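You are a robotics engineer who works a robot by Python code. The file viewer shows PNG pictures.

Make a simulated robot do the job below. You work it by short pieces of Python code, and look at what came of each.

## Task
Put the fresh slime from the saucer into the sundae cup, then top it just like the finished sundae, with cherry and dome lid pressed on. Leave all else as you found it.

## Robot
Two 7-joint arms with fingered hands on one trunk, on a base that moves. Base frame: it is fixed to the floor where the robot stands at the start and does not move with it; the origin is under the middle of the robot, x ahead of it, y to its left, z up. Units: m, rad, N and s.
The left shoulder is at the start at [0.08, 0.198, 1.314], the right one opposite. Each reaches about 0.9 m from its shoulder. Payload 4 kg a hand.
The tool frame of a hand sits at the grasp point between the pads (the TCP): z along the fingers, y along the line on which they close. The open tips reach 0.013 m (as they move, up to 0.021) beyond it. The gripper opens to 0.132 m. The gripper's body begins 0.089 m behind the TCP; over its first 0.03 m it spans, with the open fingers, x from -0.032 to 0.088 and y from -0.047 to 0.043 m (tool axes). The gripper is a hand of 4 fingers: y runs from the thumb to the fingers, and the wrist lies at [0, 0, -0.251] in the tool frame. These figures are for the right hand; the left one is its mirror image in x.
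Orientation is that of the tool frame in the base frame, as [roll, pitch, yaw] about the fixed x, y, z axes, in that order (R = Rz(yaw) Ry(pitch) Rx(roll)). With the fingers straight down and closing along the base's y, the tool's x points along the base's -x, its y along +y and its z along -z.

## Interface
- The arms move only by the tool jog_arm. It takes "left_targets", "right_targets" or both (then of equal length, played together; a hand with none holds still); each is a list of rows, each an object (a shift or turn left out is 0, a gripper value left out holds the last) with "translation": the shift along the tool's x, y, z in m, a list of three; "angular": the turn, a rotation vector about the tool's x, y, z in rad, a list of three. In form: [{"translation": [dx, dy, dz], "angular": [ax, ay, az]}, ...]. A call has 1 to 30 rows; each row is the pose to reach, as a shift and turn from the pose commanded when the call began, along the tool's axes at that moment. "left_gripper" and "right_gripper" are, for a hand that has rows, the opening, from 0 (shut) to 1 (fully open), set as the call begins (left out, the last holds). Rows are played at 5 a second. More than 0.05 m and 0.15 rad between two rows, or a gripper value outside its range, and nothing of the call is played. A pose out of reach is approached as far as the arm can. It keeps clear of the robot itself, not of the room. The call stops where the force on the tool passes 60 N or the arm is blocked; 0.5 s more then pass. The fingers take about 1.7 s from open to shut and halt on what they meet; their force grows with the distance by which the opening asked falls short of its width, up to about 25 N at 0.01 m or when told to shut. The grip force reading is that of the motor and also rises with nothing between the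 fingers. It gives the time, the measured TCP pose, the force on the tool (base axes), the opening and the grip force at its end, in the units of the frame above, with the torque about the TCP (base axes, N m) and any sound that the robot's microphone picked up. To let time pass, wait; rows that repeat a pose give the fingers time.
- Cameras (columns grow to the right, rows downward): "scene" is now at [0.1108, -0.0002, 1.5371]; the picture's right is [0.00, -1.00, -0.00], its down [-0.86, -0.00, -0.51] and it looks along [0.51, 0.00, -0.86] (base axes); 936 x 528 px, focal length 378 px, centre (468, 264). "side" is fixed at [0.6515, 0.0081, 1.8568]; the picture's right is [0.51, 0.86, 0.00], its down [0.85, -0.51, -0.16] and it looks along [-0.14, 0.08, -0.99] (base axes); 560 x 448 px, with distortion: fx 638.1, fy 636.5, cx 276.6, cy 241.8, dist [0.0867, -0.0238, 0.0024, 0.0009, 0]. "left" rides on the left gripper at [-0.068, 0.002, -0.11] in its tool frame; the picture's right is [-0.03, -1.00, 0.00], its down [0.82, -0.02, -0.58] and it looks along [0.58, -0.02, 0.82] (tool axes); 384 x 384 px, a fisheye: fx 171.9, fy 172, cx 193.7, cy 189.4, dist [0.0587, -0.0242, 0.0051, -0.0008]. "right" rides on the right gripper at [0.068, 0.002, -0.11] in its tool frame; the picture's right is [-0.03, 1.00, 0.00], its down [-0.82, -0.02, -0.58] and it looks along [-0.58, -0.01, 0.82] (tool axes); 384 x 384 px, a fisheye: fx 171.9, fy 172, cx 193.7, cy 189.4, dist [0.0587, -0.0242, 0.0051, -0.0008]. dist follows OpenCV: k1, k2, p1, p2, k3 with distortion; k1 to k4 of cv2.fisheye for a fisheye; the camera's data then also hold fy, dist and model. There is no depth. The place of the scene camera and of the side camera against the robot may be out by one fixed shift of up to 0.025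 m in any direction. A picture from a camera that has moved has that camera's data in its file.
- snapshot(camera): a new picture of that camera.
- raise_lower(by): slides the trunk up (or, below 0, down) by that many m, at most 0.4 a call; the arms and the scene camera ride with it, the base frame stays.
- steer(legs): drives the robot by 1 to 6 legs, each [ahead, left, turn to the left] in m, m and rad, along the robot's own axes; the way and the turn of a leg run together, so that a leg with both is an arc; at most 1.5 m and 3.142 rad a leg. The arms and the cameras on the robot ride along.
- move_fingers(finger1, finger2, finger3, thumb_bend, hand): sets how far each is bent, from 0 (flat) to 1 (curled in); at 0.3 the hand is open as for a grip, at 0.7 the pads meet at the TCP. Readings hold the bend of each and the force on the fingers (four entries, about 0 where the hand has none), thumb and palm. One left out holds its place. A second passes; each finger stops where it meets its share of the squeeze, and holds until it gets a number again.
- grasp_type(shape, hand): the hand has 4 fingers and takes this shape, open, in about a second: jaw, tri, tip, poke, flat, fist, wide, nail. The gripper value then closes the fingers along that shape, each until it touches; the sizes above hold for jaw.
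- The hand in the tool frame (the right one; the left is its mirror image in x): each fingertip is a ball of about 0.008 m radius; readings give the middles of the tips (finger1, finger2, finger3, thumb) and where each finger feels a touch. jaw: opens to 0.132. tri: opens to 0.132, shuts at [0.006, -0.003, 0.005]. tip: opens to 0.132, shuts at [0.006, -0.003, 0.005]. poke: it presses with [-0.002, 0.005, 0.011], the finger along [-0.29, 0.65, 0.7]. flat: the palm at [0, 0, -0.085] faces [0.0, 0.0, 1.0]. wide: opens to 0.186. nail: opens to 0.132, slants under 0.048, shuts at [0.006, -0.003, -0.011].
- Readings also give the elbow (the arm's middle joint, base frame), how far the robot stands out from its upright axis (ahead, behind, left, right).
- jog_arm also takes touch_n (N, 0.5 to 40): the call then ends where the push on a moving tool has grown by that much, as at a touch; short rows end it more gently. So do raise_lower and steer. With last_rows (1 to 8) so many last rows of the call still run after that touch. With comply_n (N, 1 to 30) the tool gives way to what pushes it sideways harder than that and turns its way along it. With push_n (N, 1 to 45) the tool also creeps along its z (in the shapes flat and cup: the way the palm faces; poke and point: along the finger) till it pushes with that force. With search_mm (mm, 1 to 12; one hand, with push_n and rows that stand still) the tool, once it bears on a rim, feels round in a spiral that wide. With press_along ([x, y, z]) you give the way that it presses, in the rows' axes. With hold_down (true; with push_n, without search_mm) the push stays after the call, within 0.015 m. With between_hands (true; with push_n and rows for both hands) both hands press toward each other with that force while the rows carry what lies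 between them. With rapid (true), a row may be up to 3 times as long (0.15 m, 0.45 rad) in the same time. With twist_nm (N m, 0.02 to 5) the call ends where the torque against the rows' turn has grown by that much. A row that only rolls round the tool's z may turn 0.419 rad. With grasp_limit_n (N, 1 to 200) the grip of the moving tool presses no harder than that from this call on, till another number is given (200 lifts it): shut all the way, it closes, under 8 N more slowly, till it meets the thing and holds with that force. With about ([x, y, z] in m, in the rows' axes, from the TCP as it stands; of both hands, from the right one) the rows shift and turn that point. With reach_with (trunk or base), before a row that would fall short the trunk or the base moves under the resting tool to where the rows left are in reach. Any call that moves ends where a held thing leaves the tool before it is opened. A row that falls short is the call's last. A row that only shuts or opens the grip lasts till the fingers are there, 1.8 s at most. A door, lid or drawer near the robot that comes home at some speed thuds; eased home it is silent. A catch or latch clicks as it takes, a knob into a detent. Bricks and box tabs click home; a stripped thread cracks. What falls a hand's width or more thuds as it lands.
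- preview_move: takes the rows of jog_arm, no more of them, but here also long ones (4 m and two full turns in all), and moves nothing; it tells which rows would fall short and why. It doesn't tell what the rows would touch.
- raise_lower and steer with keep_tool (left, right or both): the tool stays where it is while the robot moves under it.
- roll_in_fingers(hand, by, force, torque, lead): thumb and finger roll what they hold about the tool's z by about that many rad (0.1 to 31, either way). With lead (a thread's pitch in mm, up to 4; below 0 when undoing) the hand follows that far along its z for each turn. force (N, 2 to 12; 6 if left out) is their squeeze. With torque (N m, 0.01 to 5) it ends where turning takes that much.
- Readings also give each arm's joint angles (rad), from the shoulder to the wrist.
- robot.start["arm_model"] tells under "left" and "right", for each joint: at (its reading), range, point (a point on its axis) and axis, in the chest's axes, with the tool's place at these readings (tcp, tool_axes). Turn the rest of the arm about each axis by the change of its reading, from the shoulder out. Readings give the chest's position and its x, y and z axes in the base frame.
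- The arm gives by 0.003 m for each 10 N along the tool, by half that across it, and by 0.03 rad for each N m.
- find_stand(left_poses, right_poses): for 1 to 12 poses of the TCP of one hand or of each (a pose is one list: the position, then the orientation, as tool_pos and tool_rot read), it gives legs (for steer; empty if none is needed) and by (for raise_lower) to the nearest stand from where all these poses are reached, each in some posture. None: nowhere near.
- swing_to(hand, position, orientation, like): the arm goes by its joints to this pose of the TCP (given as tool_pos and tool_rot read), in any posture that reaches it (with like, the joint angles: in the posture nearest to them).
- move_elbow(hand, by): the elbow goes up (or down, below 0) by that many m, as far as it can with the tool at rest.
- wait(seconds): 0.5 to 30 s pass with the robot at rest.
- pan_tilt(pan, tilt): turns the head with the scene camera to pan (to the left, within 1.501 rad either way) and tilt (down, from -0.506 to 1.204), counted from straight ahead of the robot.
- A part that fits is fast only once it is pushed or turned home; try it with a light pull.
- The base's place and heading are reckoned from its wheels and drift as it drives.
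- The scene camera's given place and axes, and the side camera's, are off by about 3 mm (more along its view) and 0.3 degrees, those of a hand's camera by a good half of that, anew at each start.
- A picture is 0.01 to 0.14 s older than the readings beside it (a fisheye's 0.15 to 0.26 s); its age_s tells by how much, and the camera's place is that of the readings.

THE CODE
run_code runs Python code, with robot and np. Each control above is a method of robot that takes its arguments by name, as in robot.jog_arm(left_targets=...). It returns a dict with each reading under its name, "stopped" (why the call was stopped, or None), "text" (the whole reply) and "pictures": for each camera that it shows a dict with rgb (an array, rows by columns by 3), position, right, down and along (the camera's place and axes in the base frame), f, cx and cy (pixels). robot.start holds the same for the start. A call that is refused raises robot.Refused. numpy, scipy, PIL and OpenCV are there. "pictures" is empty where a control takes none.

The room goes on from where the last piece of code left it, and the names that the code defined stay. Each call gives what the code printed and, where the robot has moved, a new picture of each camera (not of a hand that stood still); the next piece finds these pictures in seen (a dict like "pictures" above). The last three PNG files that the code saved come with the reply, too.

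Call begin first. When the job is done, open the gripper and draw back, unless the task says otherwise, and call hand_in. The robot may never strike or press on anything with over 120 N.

Request:
begin()

```text
The code runs in /workdir/runs/start0.
clock: 0.0
left_tool_pos: [0.3451, 0.1796, 0.9402]
left_tool_rot: [3.14, -0.001, -3.141]
left_wrist_force: [0.0, 0.2, 0.1]
left_ft_torque: [-0.03, -0.05, 0.01]
left_gripper_width: 0.132
left_grip_force: 0.1
left_shape: jaw
left_bend: [0.3, 0.3, 0.3, 0.3]
left_finger forces: [0.0, 0.1, 0.1, 0.0, 0.0, 0.0]
left_fingertips: [[-0.0183, 0.0737, 0.0051], [0.0179, 0.0746, 0.0052], [0.0183, -0.0741, 0.0048], [-0.0182, -0.0743, 0.0053]]
left_joint angles: [-0.068, -1.117, 1.66, 1.4, 1.005, -2.527, 2.644]
left_elbow: [0.0477, 0.1993, 1.1163]
right_tool_pos: [0.3047, -0.3832, 0.8936]
right_tool_rot: [3.141, -0.001, 3.141]
right_wrist_force: [0.2, -0.2, 0.3]
right_ft_torque: [-0.02, -0.03, 0.0]
right_gripper_width: 0.1318
right_grip_force: 0.0
right_shape: jaw
right_bend: [0.3, 0.3, 0.3, 0.3]
right_finger forces: [0.1, 0.0, 0.1, 0.0, 0.1, 0.0]
right_fingertips: [[0.0185, 0.0741, 0.0047], [-0.0171, 0.0735, 0.0045], [-0.0183, -0.0736, 0.0053], [0.0175, -0.0743, 0.0045]]
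right_joint angles: [0.689, -0.689, 1.14, 1.555, 2.011, 2.679, -0.248]
right_elbow: [0.0798, -0.197, 1.0485]
trunk travel left (down, up): [-0.723, 0.117]
robot x, y, heading: [-0.0026, -0.0003, 0.001]
stands out: [0.439, 0.275, 0.275, 0.465]
chest position: [0.0004, 0.0007, 1.3134]
chest axes: [[1.0, 0.0, -0.0007], [0.0, 1.0, 0.0003], [0.0007, -0.0003, 1.0]]
head pan, tilt: [0.003, 1.04]
at 0 s; pictures: scene, right, left, side
```

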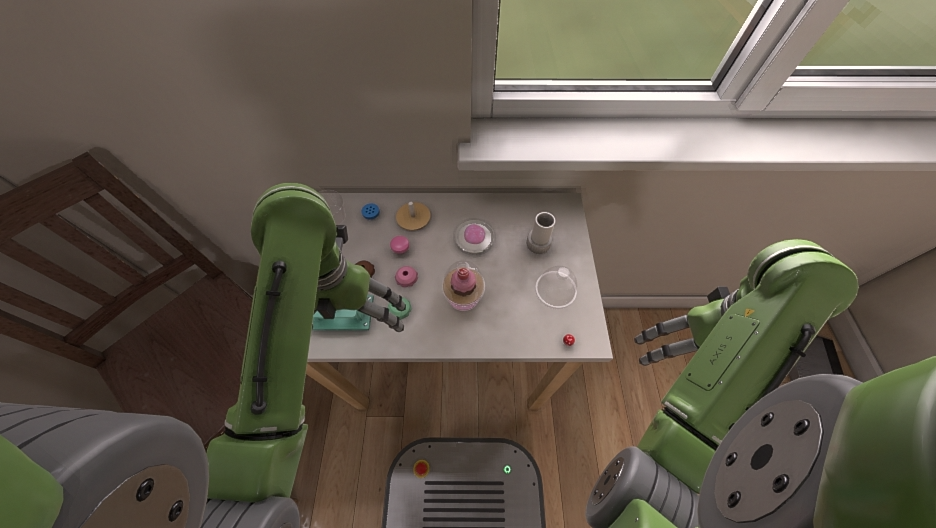

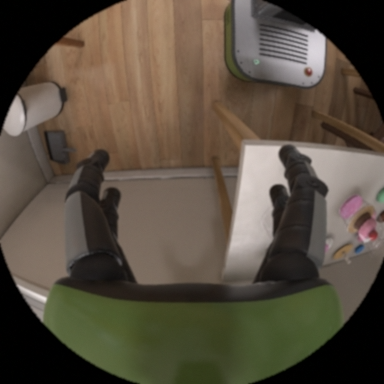

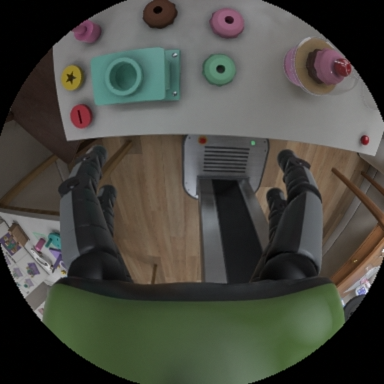

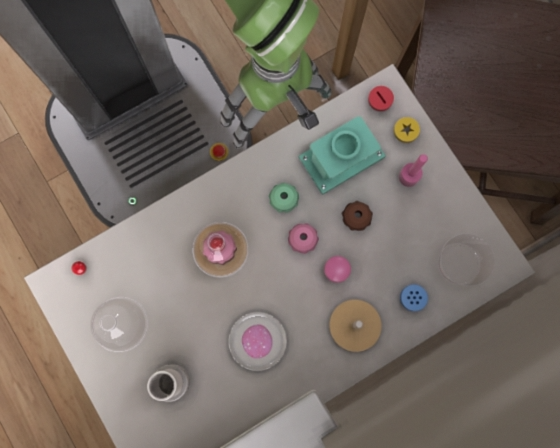

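```python
from PIL import Image
import cv2
print(robot.start.keys())
P=robot.start['pictures']
for k,v in P.items():
    print(k,{a:b for a,b in v.items() if a!='rgb'})
def crop(p,box,s,name):
    im=Image.fromarray(p['rgb']).crop(box); im=im.resize((int(im.width*s),int(im.height*s)),Image.LANCZOS); im.save(name)
crop(P['scene'],(300,170,630,380),4,'a.png')
crop(P['side'],(0,40,560,448),2.4,'b.png')
crop(P['left'],(30,0,384,160),4,'c.png')
print(robot.start['arm_model'])
```

```text
dict_keys(['stopped', 'text', 'clock', 'left_tool_pos', 'left_tool_rot', 'left_wrist_force', 'left_ft_torque', 'left_gripper_width', 'left_grip_force', 'left_shape', 'left_bend', 'left_finger forces', 'left_fingertips', 'left_joint angles', 'left_elbow', 'right_tool_pos', 'right_tool_rot', 'right_wrist_force', 'right_ft_torque', 'right_gripper_width', 'right_grip_force', 'right_shape', 'right_bend', 'right_finger forces', 'right_fingertips', 'right_joint angles', 'right_elbow', 'trunk travel left (down, up)', 'robot x, y, heading', 'stands out', 'chest position', 'chest axes', 'head pan, tilt', 'pictures', 'arm_model'])
scene {'position': array([ 1.1080e-01, -2.0000e-04,  1.5371e+00]), 'right': array([ 3.6e-03, -1.0e+00, -3.0e-04]), 'down': array([-0.8629, -0.003 , -0.5054]), 'along': array([ 0.5054,  0.0021, -0.8629]), 'f': 378.5, 'cx': 468.0, 'cy': 264.0, 'age_s': 0.022}
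right {'position': array([ 0.2363, -0.3801,  1.0009]), 'right': array([2.580e-02, 9.997e-01, 3.000e-04]), 'down': array([ 0.8161, -0.0212,  0.5776]), 'along': array([ 0.5774, -0.0146, -0.8164]), 'f': 171.9, 'cx': 193.7, 'cy': 189.4, 'fy': 172.0, 'dist': array([ 0.0587, -0.0242,  0.0051, -0.0008]), 'model': 'fisheye', 'age_s': 0.252}
left {'position': array([0.4127, 0.1799, 1.0501]), 'right': array([ 0.0257, -0.9997, -0.0013]), 'down': array([-0.8162, -0.0216,  0.5774]), 'along': array([-0.5772, -0.0138, -0.8165]), 'f': 171.9, 'cx': 193.7, 'cy': 189.4, 'fy': 172.0, 'dist': array([ 0.0587, -0.0242,  0.0051, -0.0008]), 'model': 'fisheye', 'age_s': 0.201}
side {'position': array([0.6515, 0.0081, 1.8568]), 'right': array([0.5144, 0.8575, 0.    ]), 'down': array([ 0.8463, -0.5077, -0.1614]), 'along': array([-0.1384,  0.083 , -0.9869]), 'f': 638.1, 'cx': 276.6, 'cy': 241.8, 'fy': 636.5, 'dist': array([ 0.0867, -0.0238,  0.0024,  0.0009,  0.    ]), 'model': 'radial', 'age_s': 0.101}
{'left': {'at': [-0.06807, -1.11666, 1.65998, 1.3994, 1.00479, -2.52706, 2.64382], 'range': [[-1.8675, 1.8675], [-1.15192, 2.16421], [-0.45379, 1.65806], [0.03491, 2.56563], [-2.86234, 2.86234], [-2.86234, 2.86234], [-3.00197, 3.00197]], 'point': [[0.079, 0.1979, 0.1002], [0.0791, 0.1979, 0.0001], [-0.0714, 0.2082, -0.0736], [0.046, 0.2001, -0.1987], [0.1499, 0.193, -0.1967], [0.3427, 0.1799, -0.1212], [0.3428, 0.1799, -0.1912]], 'axis': [[-0.0007, 0.0003, 1.0], [-0.0681, -0.9977, 0.0002], [-0.0681, -0.9977, 0.0002], [-0.0681, -0.9977, 0.0002], [-0.9292, 0.0633, -0.3641], [-0.7618, -0.4134, 0.4987], [-0.0017, -0.0004, 1.0]], 'slides': [False, False, False, False, False, False, False], 'tcp': [0.3431, 0.18, -0.3725], 'tool_axes': [[-1.0, 0.0004, -0.0017], [0.0004, 1.0, 0.0004], [0.0017, 0.0004, -1.0]]},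 'right': {'at': [0.68853, -0.68888, 1.13918, 1.55491, 2.01079, 2.67908, -0.24853], 'range': [[-1.8675, 1.8675], [-1.15192, 2.16421], [-0.45379, 1.65806], [0.03491, 2.56563], [-2.86234, 2.86234], [-2.86234, 2.86234], [-3.00197, 3.00197]], 'point': [[0.079, -0.1971, 0.1003], [0.0791, -0.1972, 0.0002], [-0.0032, -0.1294, -0.1295], [0.0783, -0.1965, -0.2649], [0.1584, -0.2624, -0.2564], [0.3037, -0.3819, -0.1689], [0.3037, -0.382, -0.2389]], 'axis': [[0.0007, -0.0003, -1.0], [-0.6355, -0.7721, -0.0002], [-0.6355, -0.7721, -0.0002], [-0.6355, -0.7721, -0.0002], [0.7001, -0.5763, 0.4216], [0.8397, -0.2132, -0.4995], [0.0007, -0.0004, -1.0]], 'slides': [False, False, False, False, False, False, False], 'tcp': [0.3039, -0.382, -0.4203], 'tool_axes': [[-1.0, 0.0001, -0.0007], [0.0001, 1.0, -0.0004], [0.0007, -0.0004, -1.0]]}}
at 0 s; pictures: a.png, b.png, c.png
```

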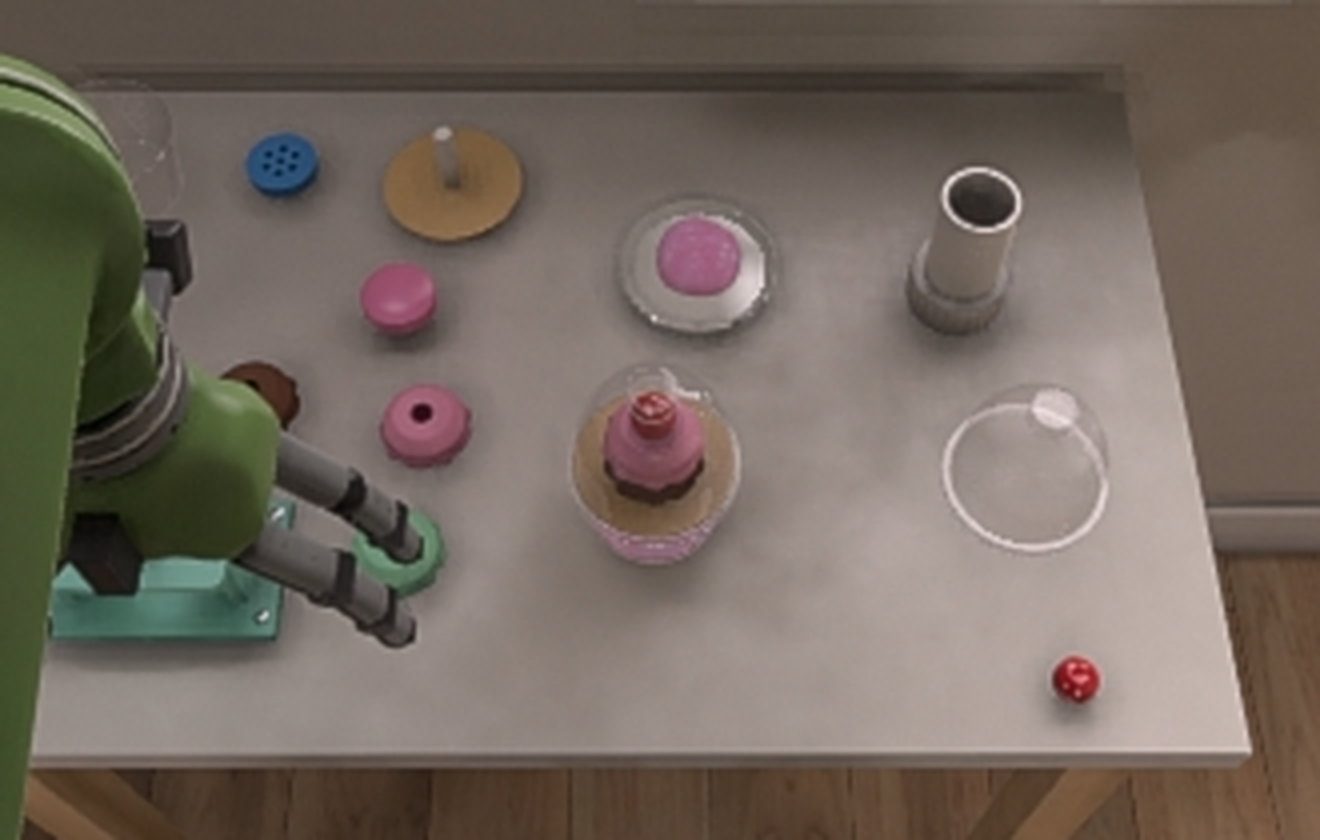

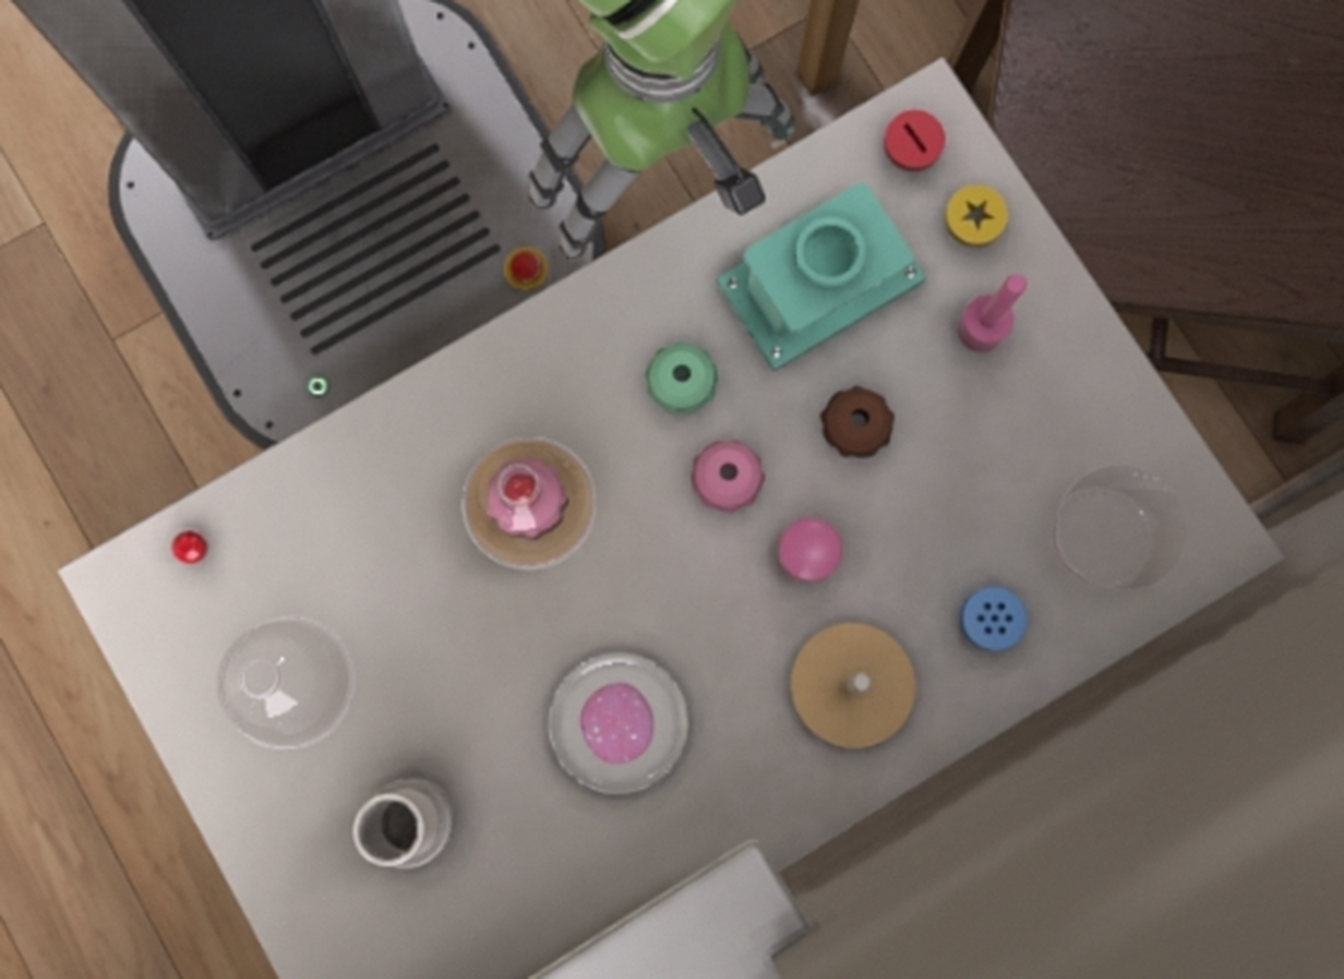

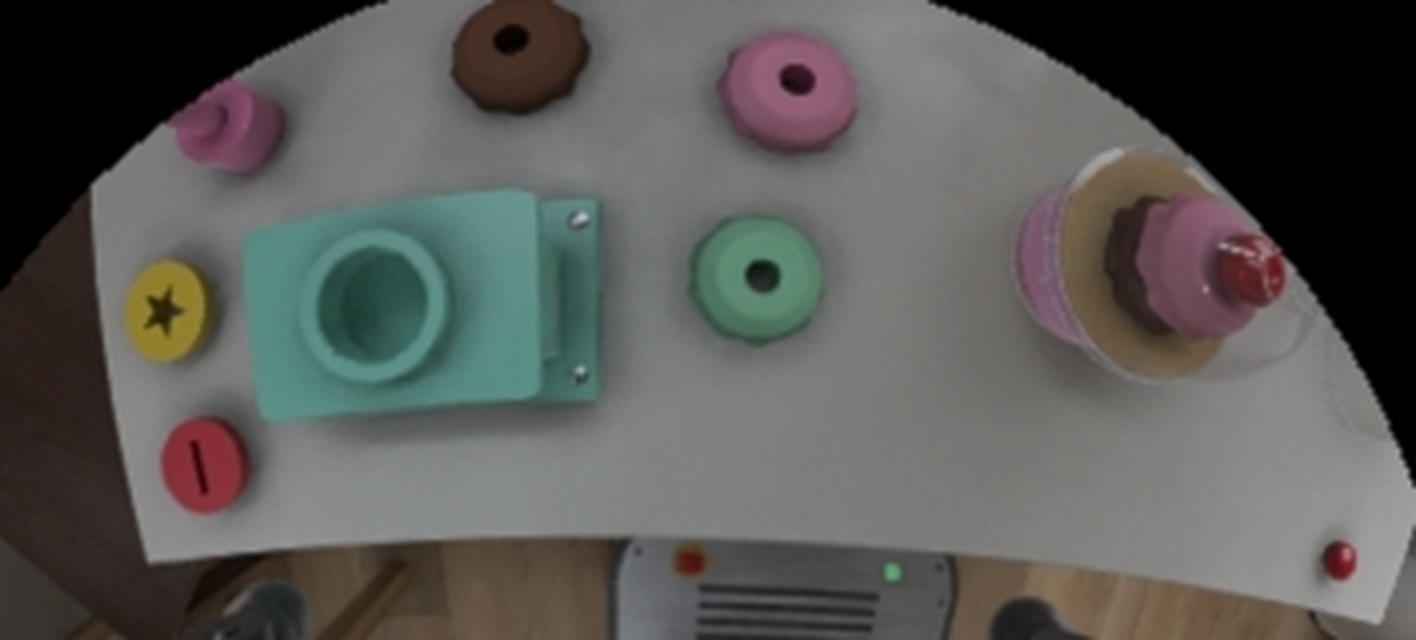

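```python
from scipy.spatial.transform import Rotation as Rot
from scipy.optimize import least_squares
np.set_printoptions(precision=4,suppress=True,linewidth=160)
def KD(p):
    K=np.array([[p['f'],0,p['cx']],[0,p.get('fy',p['f']),p['cy']],[0,0,1.]])
    return K,np.array(p.get('dist',np.zeros(5)),float)
def Rc(p): 
    M=np.array([p['right'],p['down'],p['along']],float).T
    U,S,V=np.linalg.svd(M); return U@V
def ray(p,uv):
    K,D=KD(p); pt=np.array(uv,float).reshape(1,1,2)
    if p.get('model')=='fisheye':
        x=(pt[0,0,0]-K[0,2])/K[0,0]; y=(pt[0,0,1]-K[1,2])/K[1,1]; r=np.hypot(x,y); th=r
        for _ in range(30): th=r/(1+D[0]*th**2+D[1]*th**4+D[2]*th**6+D[3]*th**8)
        v=np.array([x/max(r,1e-9)*np.sin(th),y/max(r,1e-9)*np.sin(th),np.cos(th)])
    else:
        n=cv2.undistortPoints(pt,K,D)[0,0]; v=np.array([n[0],n[1],1]); v/=np.linalg.norm(v)
    return np.array(p['position'],float),Rc(p)@v
def proj(p,X):
    X=np.atleast_2d(np.array(X,float)); K,D=KD(p); c=(X-p['position'])@Rc(p)
    if p.get('model')=='fisheye':
        r=np.hypot(c[:,0],c[:,1]); th=np.arctan2(r,c[:,2]); d=th*(1+D[0]*th**2+D[1]*th**4+D[2]*th**6+D[3]*th**8)
        return np.c_[K[0,2]+K[0,0]*d*c[:,0]/np.maximum(r,1e-9),K[1,2]+K[1,1]*d*c[:,1]/np.maximum(r,1e-9)]
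    return cv2.projectPoints(c.reshape(-1,1,3),np.zeros(3),np.zeros(3),K,D)[0].reshape(-1,2)
def tri(obs):
    A=np.zeros((3,3));b=np.zeros(3);rs=[]
    for p,uv in obs:
        o,d=ray(p,uv);M=np.eye(3)-np.outer(d,d);A+=M;b+=M@o;rs.append((o,M))
    X=np.linalg.solve(A,b); return X,np.array([np.linalg.norm(M@(X-o)) for o,M in rs])
def onz(p,uv,z):
    o,d=ray(p,uv); return o+d*(z-o[2])/d[2]
sc=lambda u,v:(P['scene'],(300+u/4-.5,170+v/4-.5))
sd=lambda u,v:(P['side'],(u/2.4-.5,40+v/2.4-.5))
lf=lambda u,v:(P['left'],(30+u/4-.5,v/4-.5))
for n,o in dict(cherry=[sc(1076,680),sd(189,547),lf(1339,560)],corner=[sc(1250,751),sd(60,571),lf(1384,624)],pinkhole=[sc(422,412),sd(729,471),lf(797,79)],screw=[sc(262,616),sd(732,284),lf(579,374)],post=[sc(443,133),sd(861,682)],blue=[sc(281,160),sd(995,618)],slime=[sc(698,255),sd(617,722)],fcherry=[sc(652,415),sd(519,487),lf(1252,270)],brown=[sd(860,418),lf(510,38)],green=[sd(682,373),lf(762,275)],cornerL=[sd(943,58),lf(148,563)]).items():
    print(n,*tri(o))
    if len(o)==3: print('    ',tri(o[:2]),tri(o[1:]),tri(o[::2]))
```

```text
cherry [ 0.3678 -0.2081  0.7762] [0.0065 0.0042 0.0057]
     (array([ 0.3692, -0.2063,  0.7917]), array([0.0019, 0.0019])) (array([ 0.3629, -0.2131,  0.7673]), array([0.0005, 0.0005])) (array([ 0.3692, -0.2059,  0.7761]), array([0.0056, 0.0056]))
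corner [ 0.3344 -0.2948  0.7689] [0.005  0.0035 0.0042]
     (array([ 0.3358, -0.2921,  0.7815]), array([0.0017, 0.0017])) (array([ 0.3304, -0.2991,  0.7626]), array([0.0005, 0.0005])) (array([ 0.3357, -0.2929,  0.7688]), array([0.0042, 0.0042]))
pinkhole [0.5138 0.1397 0.7999] [0.0057 0.0037 0.0091]
     (array([0.5179, 0.1407, 0.8039]), array([0.0004, 0.0004])) (array([0.513 , 0.1387, 0.7837]), array([0.0047, 0.0047])) (array([0.5008, 0.139 , 0.8247]), array([0.0055, 0.0055]))
screw [0.3993 0.2111 0.8   ] [0.0027 0.0038 0.0055]
     (array([0.4012, 0.2147, 0.7951]), array([0.0006, 0.0006])) (array([0.3977, 0.2116, 0.7878]), array([0.0044, 0.0044])) (array([0.3961, 0.208 , 0.8106]), array([0.003, 0.003]))
post [0.6874 0.1377 0.8383] [0.0009 0.0009]
blue [0.6987 0.2444 0.7983] [0.0004 0.0004]
slime [ 0.6265 -0.0137  0.8007] [0.0014 0.0014]
fcherry [0.4672 0.0116 0.8783] [0.0071 0.0028 0.0069]
     (array([0.4687, 0.0105, 0.8903]), array([0.0016, 0.0016])) (array([0.464 , 0.0086, 0.8688]), array([0.0007, 0.0007])) (array([0.4671, 0.0138, 0.8796]), array([0.0068, 0.0068]))
brown [0.5296 0.2399 0.7753] [0.0047 0.0047]
green [0.436  0.1474 0.792 ] [0.0035 0.0035]
cornerL [0.3163 0.4586 0.7354] [0.0007 0.0007]
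at 0 s; pictures: none, as the robot has not moved
```

```python
S=dict(robot.start)
def upd(r):
    for k,v in r.items():
        if k not in('pictures',): S[k]=v
    return r
def pose(h): return np.array(S[h+'_tool_pos'],float),Rot.from_euler('xyz',S[h+'_tool_rot'])
DOWN=Rot.from_euler('xyz',[np.pi,0,np.pi])
def Rd(yaw=0,pitch=0,roll=0): # degrees, about base axes, applied on DOWN
    return Rot.from_euler('z',yaw,degrees=True)*Rot.from_euler('y',pitch,degrees=True)*Rot.from_euler('x',roll,degrees=True)*DOWN
CMD={h:pose(h) for h in('left','right')}
def mkrows(h,pos,R=None,step=0.03,astep=0.1,start=None,hold=0):
    p0,R0=start or CMD[h]
    R=R0 if R is None else R
    d=R0.inv().apply(np.array(pos)-p0); a=(R0.inv()*R).as_rotvec()
    n=int(max(1,np.ceil(np.linalg.norm(d)/step),np.ceil(np.linalg.norm(a)/astep)))
    rows=[dict(translation=(d*i/n).tolist(),angular=(a*i/n).tolist()) for i in range(1,n+1)]
    return rows+[rows[-1]]*hold
def rep(h,r=None):
    r=r or S
    print(h,'pos',np.array(r[h+'_tool_pos']),'rot',np.array(r[h+'_tool_rot']),'F',r[h+'_wrist_force'],'T',r[h+'_ft_torque'],'w',r[h+'_gripper_width'],'gf',r[h+'_grip_force'],'ff',r[h+'_finger forces'],'stop',r.get('stopped'))
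def prev(h,pos,R=None):
    r=robot.preview_move(**{h+'_targets':mkrows(h,pos,R,step=0.1,astep=0.3)}); print(r['text'])
for pos in [(0.5,0.2,0.98),(0.6,0.25,0.98),(0.69,0.37,0.9),(0.69,0.37,0.8)]:
    prev('left',pos,DOWN)
r=robot.find_stand(left_poses=[[x,y,z,np.pi,0,np.pi] for x,y,z in [(0.69,0.38,0.8),(0.69,0.38,0.98),(0.62,-0.01,0.78),(0.62,-0.01,0.95),(0.52,0.14,0.78)]]);print(r['text'])
print(robot.start['text'])
```

```text
every row is in reach
left fingertips at the last pose, as now bent (base frame): [[0.517, 0.274, 0.976], [0.481, 0.274, 0.976], [0.481, 0.126, 0.976], [0.517, 0.126, 0.976]]
every row is in reach
left fingertips at the last pose, as now bent (base frame): [[0.617, 0.324, 0.976], [0.581, 0.324, 0.976], [0.581, 0.176, 0.976], [0.617, 0.176, 0.976]]
left hand would fall short: row 4 (row 4: the arm is stretched; short by 0.006 m and 0.0 rad; the last pose is in reach with the trunk moved by -0.05 m; with reach_with the robot looks for a place from which the rows are in reach)
left fingertips at the last pose, as now bent (base frame): [[0.707, 0.444, 0.896], [0.671, 0.444, 0.896], [0.671, 0.296, 0.896], [0.707, 0.296, 0.896]]
left hand would fall short: row 5 (row 5: the arm is stretched; short by 0.039 m and 0.0 rad; the last pose is in reach with the trunk moved by -0.15 m; with reach_with the robot looks for a place from which the rows are in reach)
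left fingertips at the last pose, as now bent (base frame): [[0.707, 0.444, 0.796], [0.671, 0.444, 0.796], [0.671, 0.296, 0.796], [0.707, 0.296, 0.796]]
legs: [[0.15, 0.075, 0.0]]
by: -0.1
clock: 0.0
left_tool_pos: [0.3451, 0.1796, 0.9402]
left_tool_rot: [3.14, -0.001, -3.141]
left_wrist_force: [0.0, 0.2, 0.1]
left_ft_torque: [-0.03, -0.05, 0.01]
left_gripper_width: 0.132
left_grip_force: 0.1
left_shape: jaw
left_bend: [0.3, 0.3, 0.3, 0.3]
left_finger forces: [0.0, 0.1, 0.1, 0.0, 0.0, 0.0]
left_fingertips: [[-0.0183, 0.0737, 0.0051], [0.0179, 0.0746, 0.0052], [0.0183, -0.0741, 0.0048], [-0.0182, -0.0743, 0.0053]]
left_joint angles: [-0.068, -1.117, 1.66, 1.4, 1.005, -2.527, 2.644]
left_elbow: [0.0477, 0.1993, 1.1163]
right_tool_pos: [0.3047, -0.3832, 0.8936]
right_tool_rot: [3.141, -0.001, 3.141]
right_wrist_force: [0.2, -0.2, 0.3]
right_ft_torque: [-0.02, -0.03, 0.0]
right_gripper_width: 0.1318
right_grip_force: 0.0
right_shape: jaw
right_bend: [0.3, 0.3, 0.3, 0.3]
right_finger forces: [0.1, 0.0, 0.1, 0.0, 0.1, 0.0]
right_fingertips: [[0.0185, 0.0741, 0.0047], [-0.0171, 0.0735, 0.0045], [-0.0183, -0.0736, 0.0053], [0.0175, -0.0743, 0.0045]]
right_joint angles: [0.689, -0.689, 1.14, 1.555, 2.011, 2.679, -0.248]
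right_elbow: [0.0798, -0.197, 1.0485]
trunk travel left (down, up): [-0.723, 0.117]
robot x, y, heading: [-0.0026, -0.0003, 0.001]
stands out: [0.439, 0.275, 0.275, 0.465]
chest position: [0.0004, 0.0007, 1.3134]
chest axes: [[1.0, 0.0, -0.0007], [0.0, 1.0, 0.0003], [0.0007, -0.0003, 1.0]]
head pan, tilt: [0.003, 1.04]
at 0 s; pictures: scene, side
```

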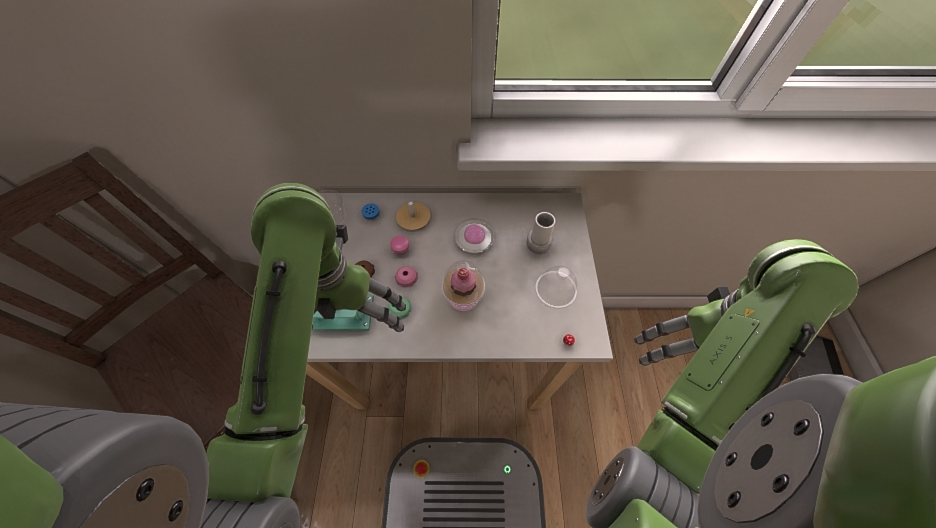

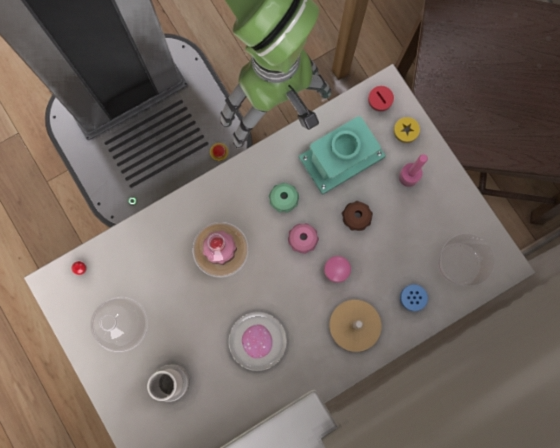

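```python
s=P['scene']
print('legs',onz(s,(365,408),0),onz(s,(530,408),0))
X,e=tri([(s,(421,468)),sd(524,267)]);print('estop',X,e)
X,e=tri([(s,(507,469)),sd(317,386)]);print('led',X,e)
for uv in [(386,500),(543,500),(464,438)]: print(onz(s,uv,X[2]))
print('sill',tri([(s,(459,143)),sd(757,843)]),tri([(s,(458,163)),sd(757,843)]))
print('table far',onz(s,(581,193),0.78), 'wall floor',onz(s,(620,308),0))
crop(s,(280,330,640,528),3,'a.png');crop(s,(420,90,640,220),5,'b.png')
```

```text
legs [0.3674 0.3976 0.    ] [ 0.3697 -0.2374  0.    ]
estop [0.1546 0.1342 0.2955] [0.0019 0.0019]
led [ 0.153  -0.1154  0.2859] [0.0022 0.0022]
[0.0753 0.2302 0.2859]
[ 0.0769 -0.2104  0.2859]
[0.235  0.0127 0.2859]
sill (array([0.7274, 0.0214, 0.9835]), array([0.0004, 0.0004])) (array([0.7327, 0.0237, 0.9216]), array([0.0009, 0.0009]))
table far [ 0.7695 -0.2918  0.78  ] wall floor [ 0.7887 -0.667   0.    ]
at 0 s; pictures: a.png, b.png
```

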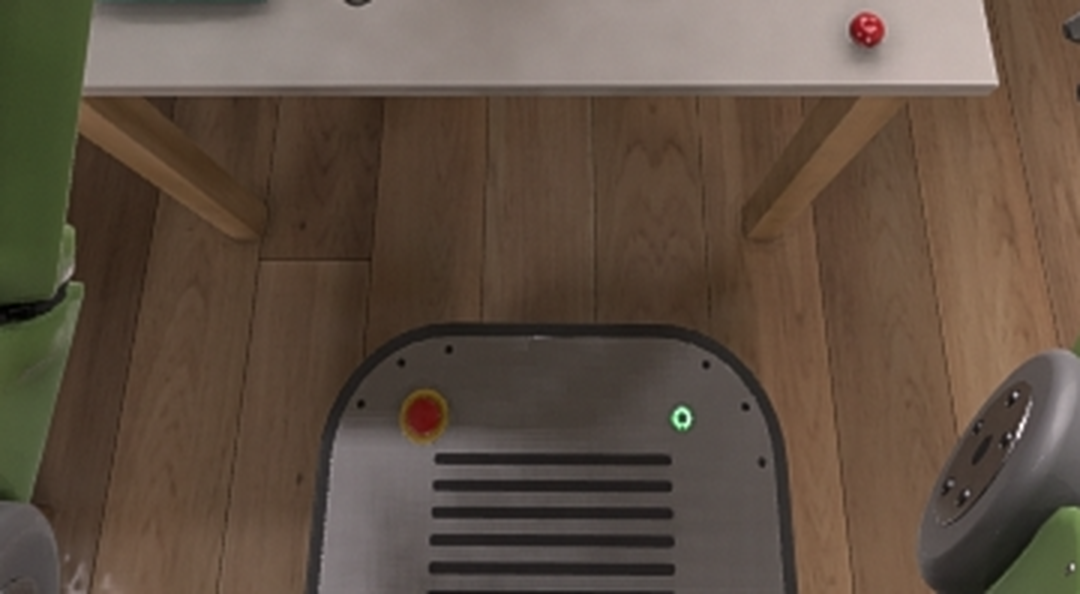

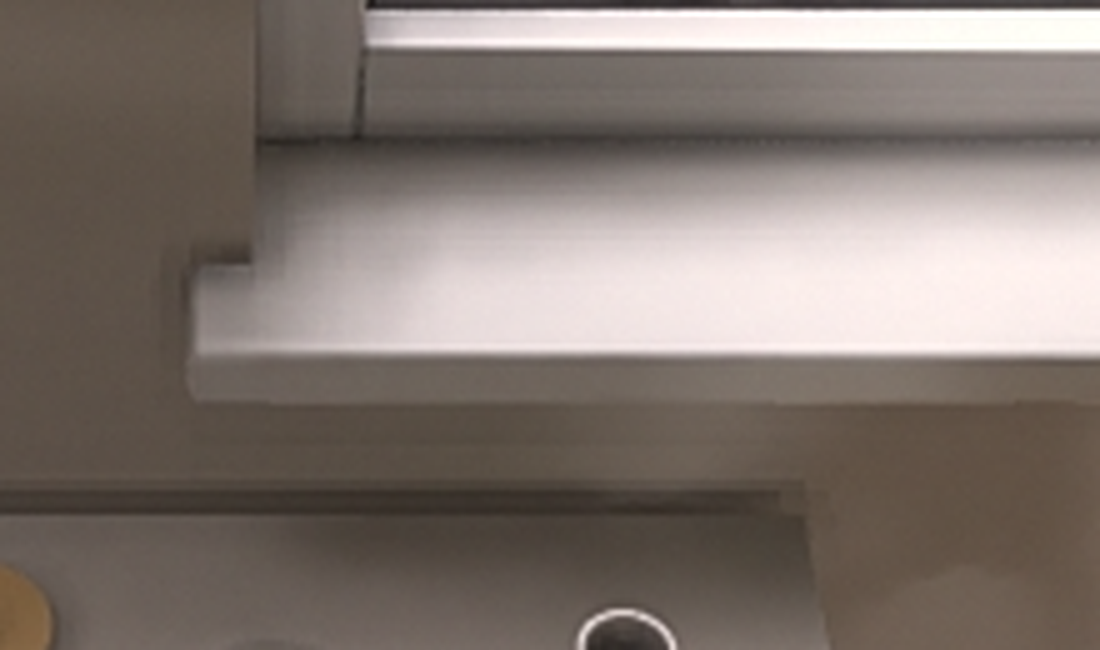

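```python
def go(h,pos,R=None,step=0.03,astep=0.1,hold=0,grip=None,quiet=False,**kw):
    R=CMD[h][1] if R is None else R
    rows=mkrows(h,pos,R,step,astep,hold=hold)
    assert len(rows)<=30,len(rows)
    a={h+'_targets':rows}
    if grip is not None:a[h+'_gripper']=grip
    r=upd(robot.jog_arm(**a,**kw))
    p,Rm=pose(h)
    if r['stopped'] or np.linalg.norm(p-pos)>0.006 or (Rm.inv()*R).magnitude()>0.03 or 'push_n' in kw or 'comply_n' in kw: CMD[h]=(p,Rm)
    else: CMD[h]=(np.array(pos,float),R)
    if not quiet: rep(h,r)
    return r
def sync():
    for h in('left','right'): CMD[h]=pose(h)
go('right',(0.28,-0.45,1.0))
go('left',(0.37,0.2,1.0))
r=upd(robot.steer(legs=[[0,0.07,0],[0.13,0,0]]));sync();print(r['text'])
```

```text
right pos [ 0.3018 -0.3979  0.9132] rot [ 3.141 -0.002  3.141] F [0.4, 0.5, 0.2] T [0.03, 0.04, -0.01] w 0.1318 gf 0.0 ff [0.0, 0.0, 0.1, 0.1, 0.1, 0.0] stop None
left pos [0.3568 0.1915 0.9737] rot [ 3.14  -0.001 -3.141] F [-0.9, 0.3, -0.2] T [0.01, 0.01, 0.02] w 0.132 gf 0.0 ff [0.0, 0.1, 0.0, 0.0, 0.0, 0.1] stop None
clock: 4.9
left_tool_pos: [0.4877, 0.258, 0.9744]
left_tool_rot: [3.141, 0.001, 3.138]
left_wrist_force: [-0.1, 0.5, 0.4]
left_ft_torque: [0.02, -0.01, 0.0]
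left_gripper_width: 0.132
left_grip_force: 0.1
left_shape: jaw
left_bend: [0.3, 0.3, 0.3, 0.3]
left_finger forces: [0.1, 0.0, 0.1, 0.0, 0.0, 0.0]
left_fingertips: [[-0.0183, 0.0737, 0.0051], [0.0179, 0.0746, 0.0052], [0.0183, -0.0741, 0.0048], [-0.0182, -0.0743, 0.0053]]
left_joint angles: [-0.026, -1.012, 1.674, 1.395, 1.26, -2.824, 2.857]
left_elbow: [0.1987, 0.2674, 1.1125]
right_tool_pos: [0.4289, -0.3287, 0.9137]
right_tool_rot: [-3.141, -0.003, 3.137]
right_wrist_force: [-0.1, 0.5, 0.1]
right_ft_torque: [-0.03, -0.02, -0.03]
right_gripper_width: 0.1318
right_grip_force: 0.0
right_shape: jaw
right_bend: [0.3, 0.3, 0.3, 0.3]
right_finger forces: [0.0, 0.0, 0.0, 0.1, 0.1, 0.0]
right_fingertips: [[0.0185, 0.0741, 0.0047], [-0.0171, 0.0735, 0.0045], [-0.0183, -0.0736, 0.0053], [0.0175, -0.0743, 0.0045]]
right_joint angles: [0.733, -0.696, 1.229, 1.508, 1.909, 2.793, -0.394]
right_elbow: [0.2156, -0.1345, 1.0577]
trunk travel left (down, up): [-0.724, 0.116]
robot x, y, heading: [0.1297, 0.0669, -0.003]
stands out: [0.453, 0.275, 0.275, 0.48]
chest position: [0.1306, 0.0672, 1.3142]
chest axes: [[1.0, -0.0028, -0.0018], [0.0028, 1.0, 0.0007], [0.0018, -0.0007, 1.0]]
head pan, tilt: [0.003, 1.04]
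at 5 s; pictures: scene, right, left, side
```

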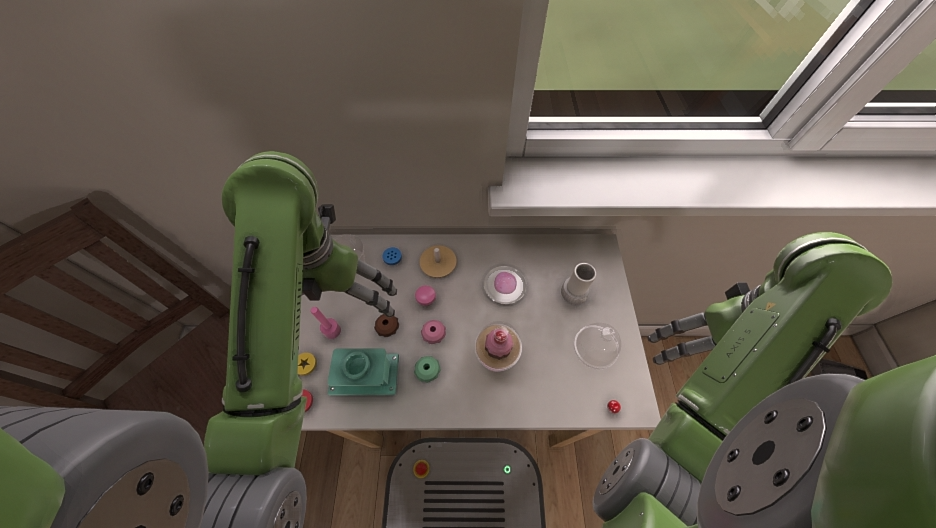

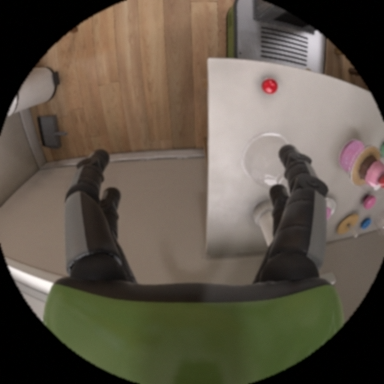

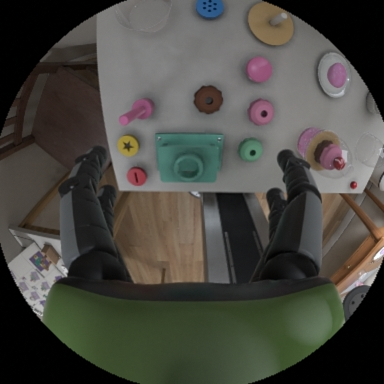

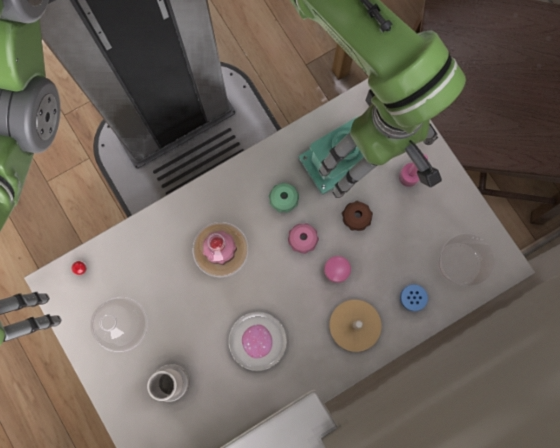

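```python
AM=robot.start['arm_model']
def fk(h,q,chest=None,full=False):
    m=AM[h]; R=np.eye(3); t=np.zeros(3); pts=[]
    for i in range(7):
        a=np.array(m['axis'][i]);a/=np.linalg.norm(a);p=np.array(m['point'][i])
        pts.append(R@p+t)
        Ri=Rot.from_rotvec(a*(q[i]-m['at'][i])).as_matrix()
        t=R@(p-Ri@p)+t; R=R@Ri
    c=np.array(S['chest position'] if chest is None else chest); A=np.array(S['chest axes']).T
    X=c+A@(R@np.array(m['tcp'])+t); M=A@R@np.array(m['tool_axes']).T
    if full: return np.array([c+A@p for p in pts])
    return X,Rot.from_matrix(M)
for h in('left','right'):
    X,R=fk(h,S[h+'_joint angles']);print(X,R.as_euler('xyz'),pose(h)[0])
def ik(h,pos,R,q0=None,chest=None):
    q0=np.array(S[h+'_joint angles'] if q0 is None else q0,float); rg=np.array(AM[h]['range'])
    lo,hi=rg[:,0]+0.03,rg[:,1]-0.03
    def f(q):
        X,M=fk(h,q,chest); return np.r_[(X-pos)*10,(M.inv()*R).as_rotvec(),0.002*(q-q0)]
    s=least_squares(f,np.clip(q0,lo+1e-4,hi-1e-4),bounds=(lo,hi),max_nfev=60)
    return s.x,np.linalg.norm(s.fun[:3])/10,np.linalg.norm(s.fun[3:6])
T=dict(cup=(0.69,0.37),slime=(0.62,-0.015),wafer=(0.68,0.135),brown=(0.52,0.24),pink=(0.51,0.14),cherry=(0.365,-0.21),dome=(0.49,-0.21))
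for dz in(0,0.1):
  ch=np.array(S['chest position'])+[0,0,dz]
  for n,(x,y) in T.items():
    for z in(0.78,1.0):
        q,e,a=ik('left',np.array([x,y,z]),Rd(-120),q0=[0,-0.8,1.2,1.4,1.2,-2.4,0.5],chest=ch);print(dz,n,z,q.round(2),round(e,4),round(a,3))
V=[dict(seen)]
```

```text
[0.4871 0.2573 0.9741] [3.1404 0.0047 3.1383] [0.4877 0.258  0.9744]
[ 0.4285 -0.3291  0.9134] [ 3.1404 -0.0025  3.1381] [ 0.4289 -0.3287  0.9137]
0 cup 0.78 [ 0.22  0.24  0.56  0.8   0.63 -1.95 -0.1 ] 0.0 0.0
0 cup 1.0 [ 0.22  0.18  1.16  0.69  1.22 -2.77  0.48] 0.0 0.0
0 slime 0.78 [-0.6   0.25  0.58  0.74  0.62 -1.92  0.69] 0.0 0.0
0 slime 1.0 [-0.6   0.19  1.23  0.58  1.1  -2.65  1.18] 0.0 0.0
0 wafer 0.78 [-0.27  0.21  0.6   0.79  0.63 -1.94  0.38] 0.0 0.0
0 wafer 1.0 [-0.27  0.15  1.24  0.63  1.15 -2.7   0.9 ] 0.0 0.0
0 brown 0.78 [-0.08 -0.57  0.94  1.33  0.71 -2.09  0.27] 0.0 0.0
0 brown 1.0 [-0.08 -0.88  1.63  1.41  1.27 -2.83  0.83] 0.0034 0.1
0 pink 0.78 [-0.39 -0.53  0.96  1.26  0.71 -2.08  0.58] 0.0 0.0
0 pink 1.0 [-0.39 -0.81  1.63  1.33  1.27 -2.83  1.14] 0.0034 0.096
0 cherry 0.78 [-1.25  0.26  0.6   0.69  0.61 -1.9   1.34] 0.0 0.0
0 cherry 1.0 [-1.25  0.2   1.28  0.49  1.04 -2.57  1.77] 0.0 0.0
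0 dome 0.78 [-1.04  0.62  0.3   0.53  0.54 -1.74  1.05] 0.0 0.0
0 dome 1.0 [-1.04  0.51  0.92  0.51  0.98 -2.5   1.5 ] 0.0 0.0
0.1 cup 0.78 [ 0.22  0.47  0.22  0.57  0.44 -1.5  -0.3 ] 0.0 0.0
0.1 cup 1.0 [ 0.22  0.18  0.82  0.89  0.93 -2.43  0.19] 0.0 0.0
0.1 slime 0.78 [-0.6   0.51  0.2   0.53  0.43 -1.47  0.5 ] 0.0 0.0
0.1 slime 1.0 [-0.6   0.17  0.9   0.78  0.88 -2.36  0.96] 0.0 0.0
0.1 wafer 0.78 [-0.27  0.44  0.25  0.57  0.44 -1.51  0.19] 0.0 0.0
0.1 wafer 1.0 [-0.27  0.14  0.9   0.84  0.91 -2.4   0.66] 0.0 0.0
0.1 brown 0.78 [-0.08 -0.43  0.72  1.13  0.52 -1.71  0.08] 0.0 0.0
0.1 brown 1.0 [-0.08 -0.71  1.31  1.36  1.04 -2.56  0.59] 0.0 0.0
0.1 pink 0.78 [-0.39 -0.38  0.73  1.07  0.52 -1.71  0.39] 0.0 0.0
0.1 pink 1.0 [-0.39 -0.68  1.36  1.26  1.   -2.52  0.87] 0.0 0.0
0.1 cherry 0.78 [-1.25  0.54  0.19  0.5   0.42 -1.45  1.15] 0.0 0.0
0.1 cherry 1.0 [-1.25  0.17  0.96  0.7   0.85 -2.31  1.58] 0.0 0.0
0.1 dome 0.78 [-1.04  0.94 -0.21  0.33  0.31 -1.13  0.82] 0.0051 0.096
0.1 dome 1.0 [-1.04  0.48  0.67  0.62  0.78 -2.2   1.29] 0.0 0.0
at 5 s; pictures: none, as the robot has not moved
```

```python
def go(h,pos,R=None,step=0.03,astep=0.1,hold=0,grip=None,quiet=False,strict=True,**kw):
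    R=CMD[h][1] if R is None else R; pos=np.array(pos,float)
    rows=mkrows(h,pos,R,step,astep,hold=hold)
    assert len(rows)<=30,len(rows)
    a={h+'_targets':rows}
    if grip is not None:a[h+'_gripper']=grip
    r=upd(robot.jog_arm(**a,**kw))
    p,Rm=pose(h)
    off=np.linalg.norm(p-pos)>0.006 or (Rm.inv()*R).magnitude()>0.04
    soft=any(k in kw for k in('push_n','comply_n','touch_n'))
    if r['stopped'] or off or 'push_n' in kw or 'comply_n' in kw: CMD[h]=(p,Rm)
    else: CMD[h]=(pos,R)
    if not quiet: rep(h,r)
    if strict and not soft and (off or r['stopped']):
        print(r['text']); raise RuntimeError('fell short')
    for l in r['text'].split('\n'):
        if any(w in l.lower() for w in('sound','heard','click','thud','short','slid','left the')): print('!!',l)
    return r
def snap(c):
    r=robot.snapshot(camera=c); return r['pictures'][c]
LV=[seen['left']]
upd(robot.raise_lower(by=0.05));sync()
go('left',(0.60,0.30,0.97),Rd(0)); upd(robot.wait(seconds=0.5)); LV.append(snap('left'))
go('left',(0.62,0.33,0.93),Rd(-90)); upd(robot.wait(seconds=0.5)); LV.append(snap('left'))
crop(LV[-2],(0,0,384,300),3,'a.png');crop(LV[-1],(0,0,384,300),3,'b.png')
```

```text
left pos [0.6002 0.2996 0.9703] rot [-3.141 -0.001  3.137] F [-0.8, 0.2, 0.9] T [0.01, -0.03, 0.0] w 0.132 gf 0.0 ff [0.0, 0.0, 0.0, 0.1, 0.0, 0.0] stop None
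left pos [0.6213 0.3304 0.9278] rot [-3.138  0.     1.573] F [-0.1, -0.1, -0.5] T [0.0, -0.02, -0.02] w 0.132 gf 0.1 ff [0.1, 0.0, 0.0, 0.1, 0.0, 0.0] stop None
at 12 s; pictures: scene, right, left, side, a.png, b.png
```

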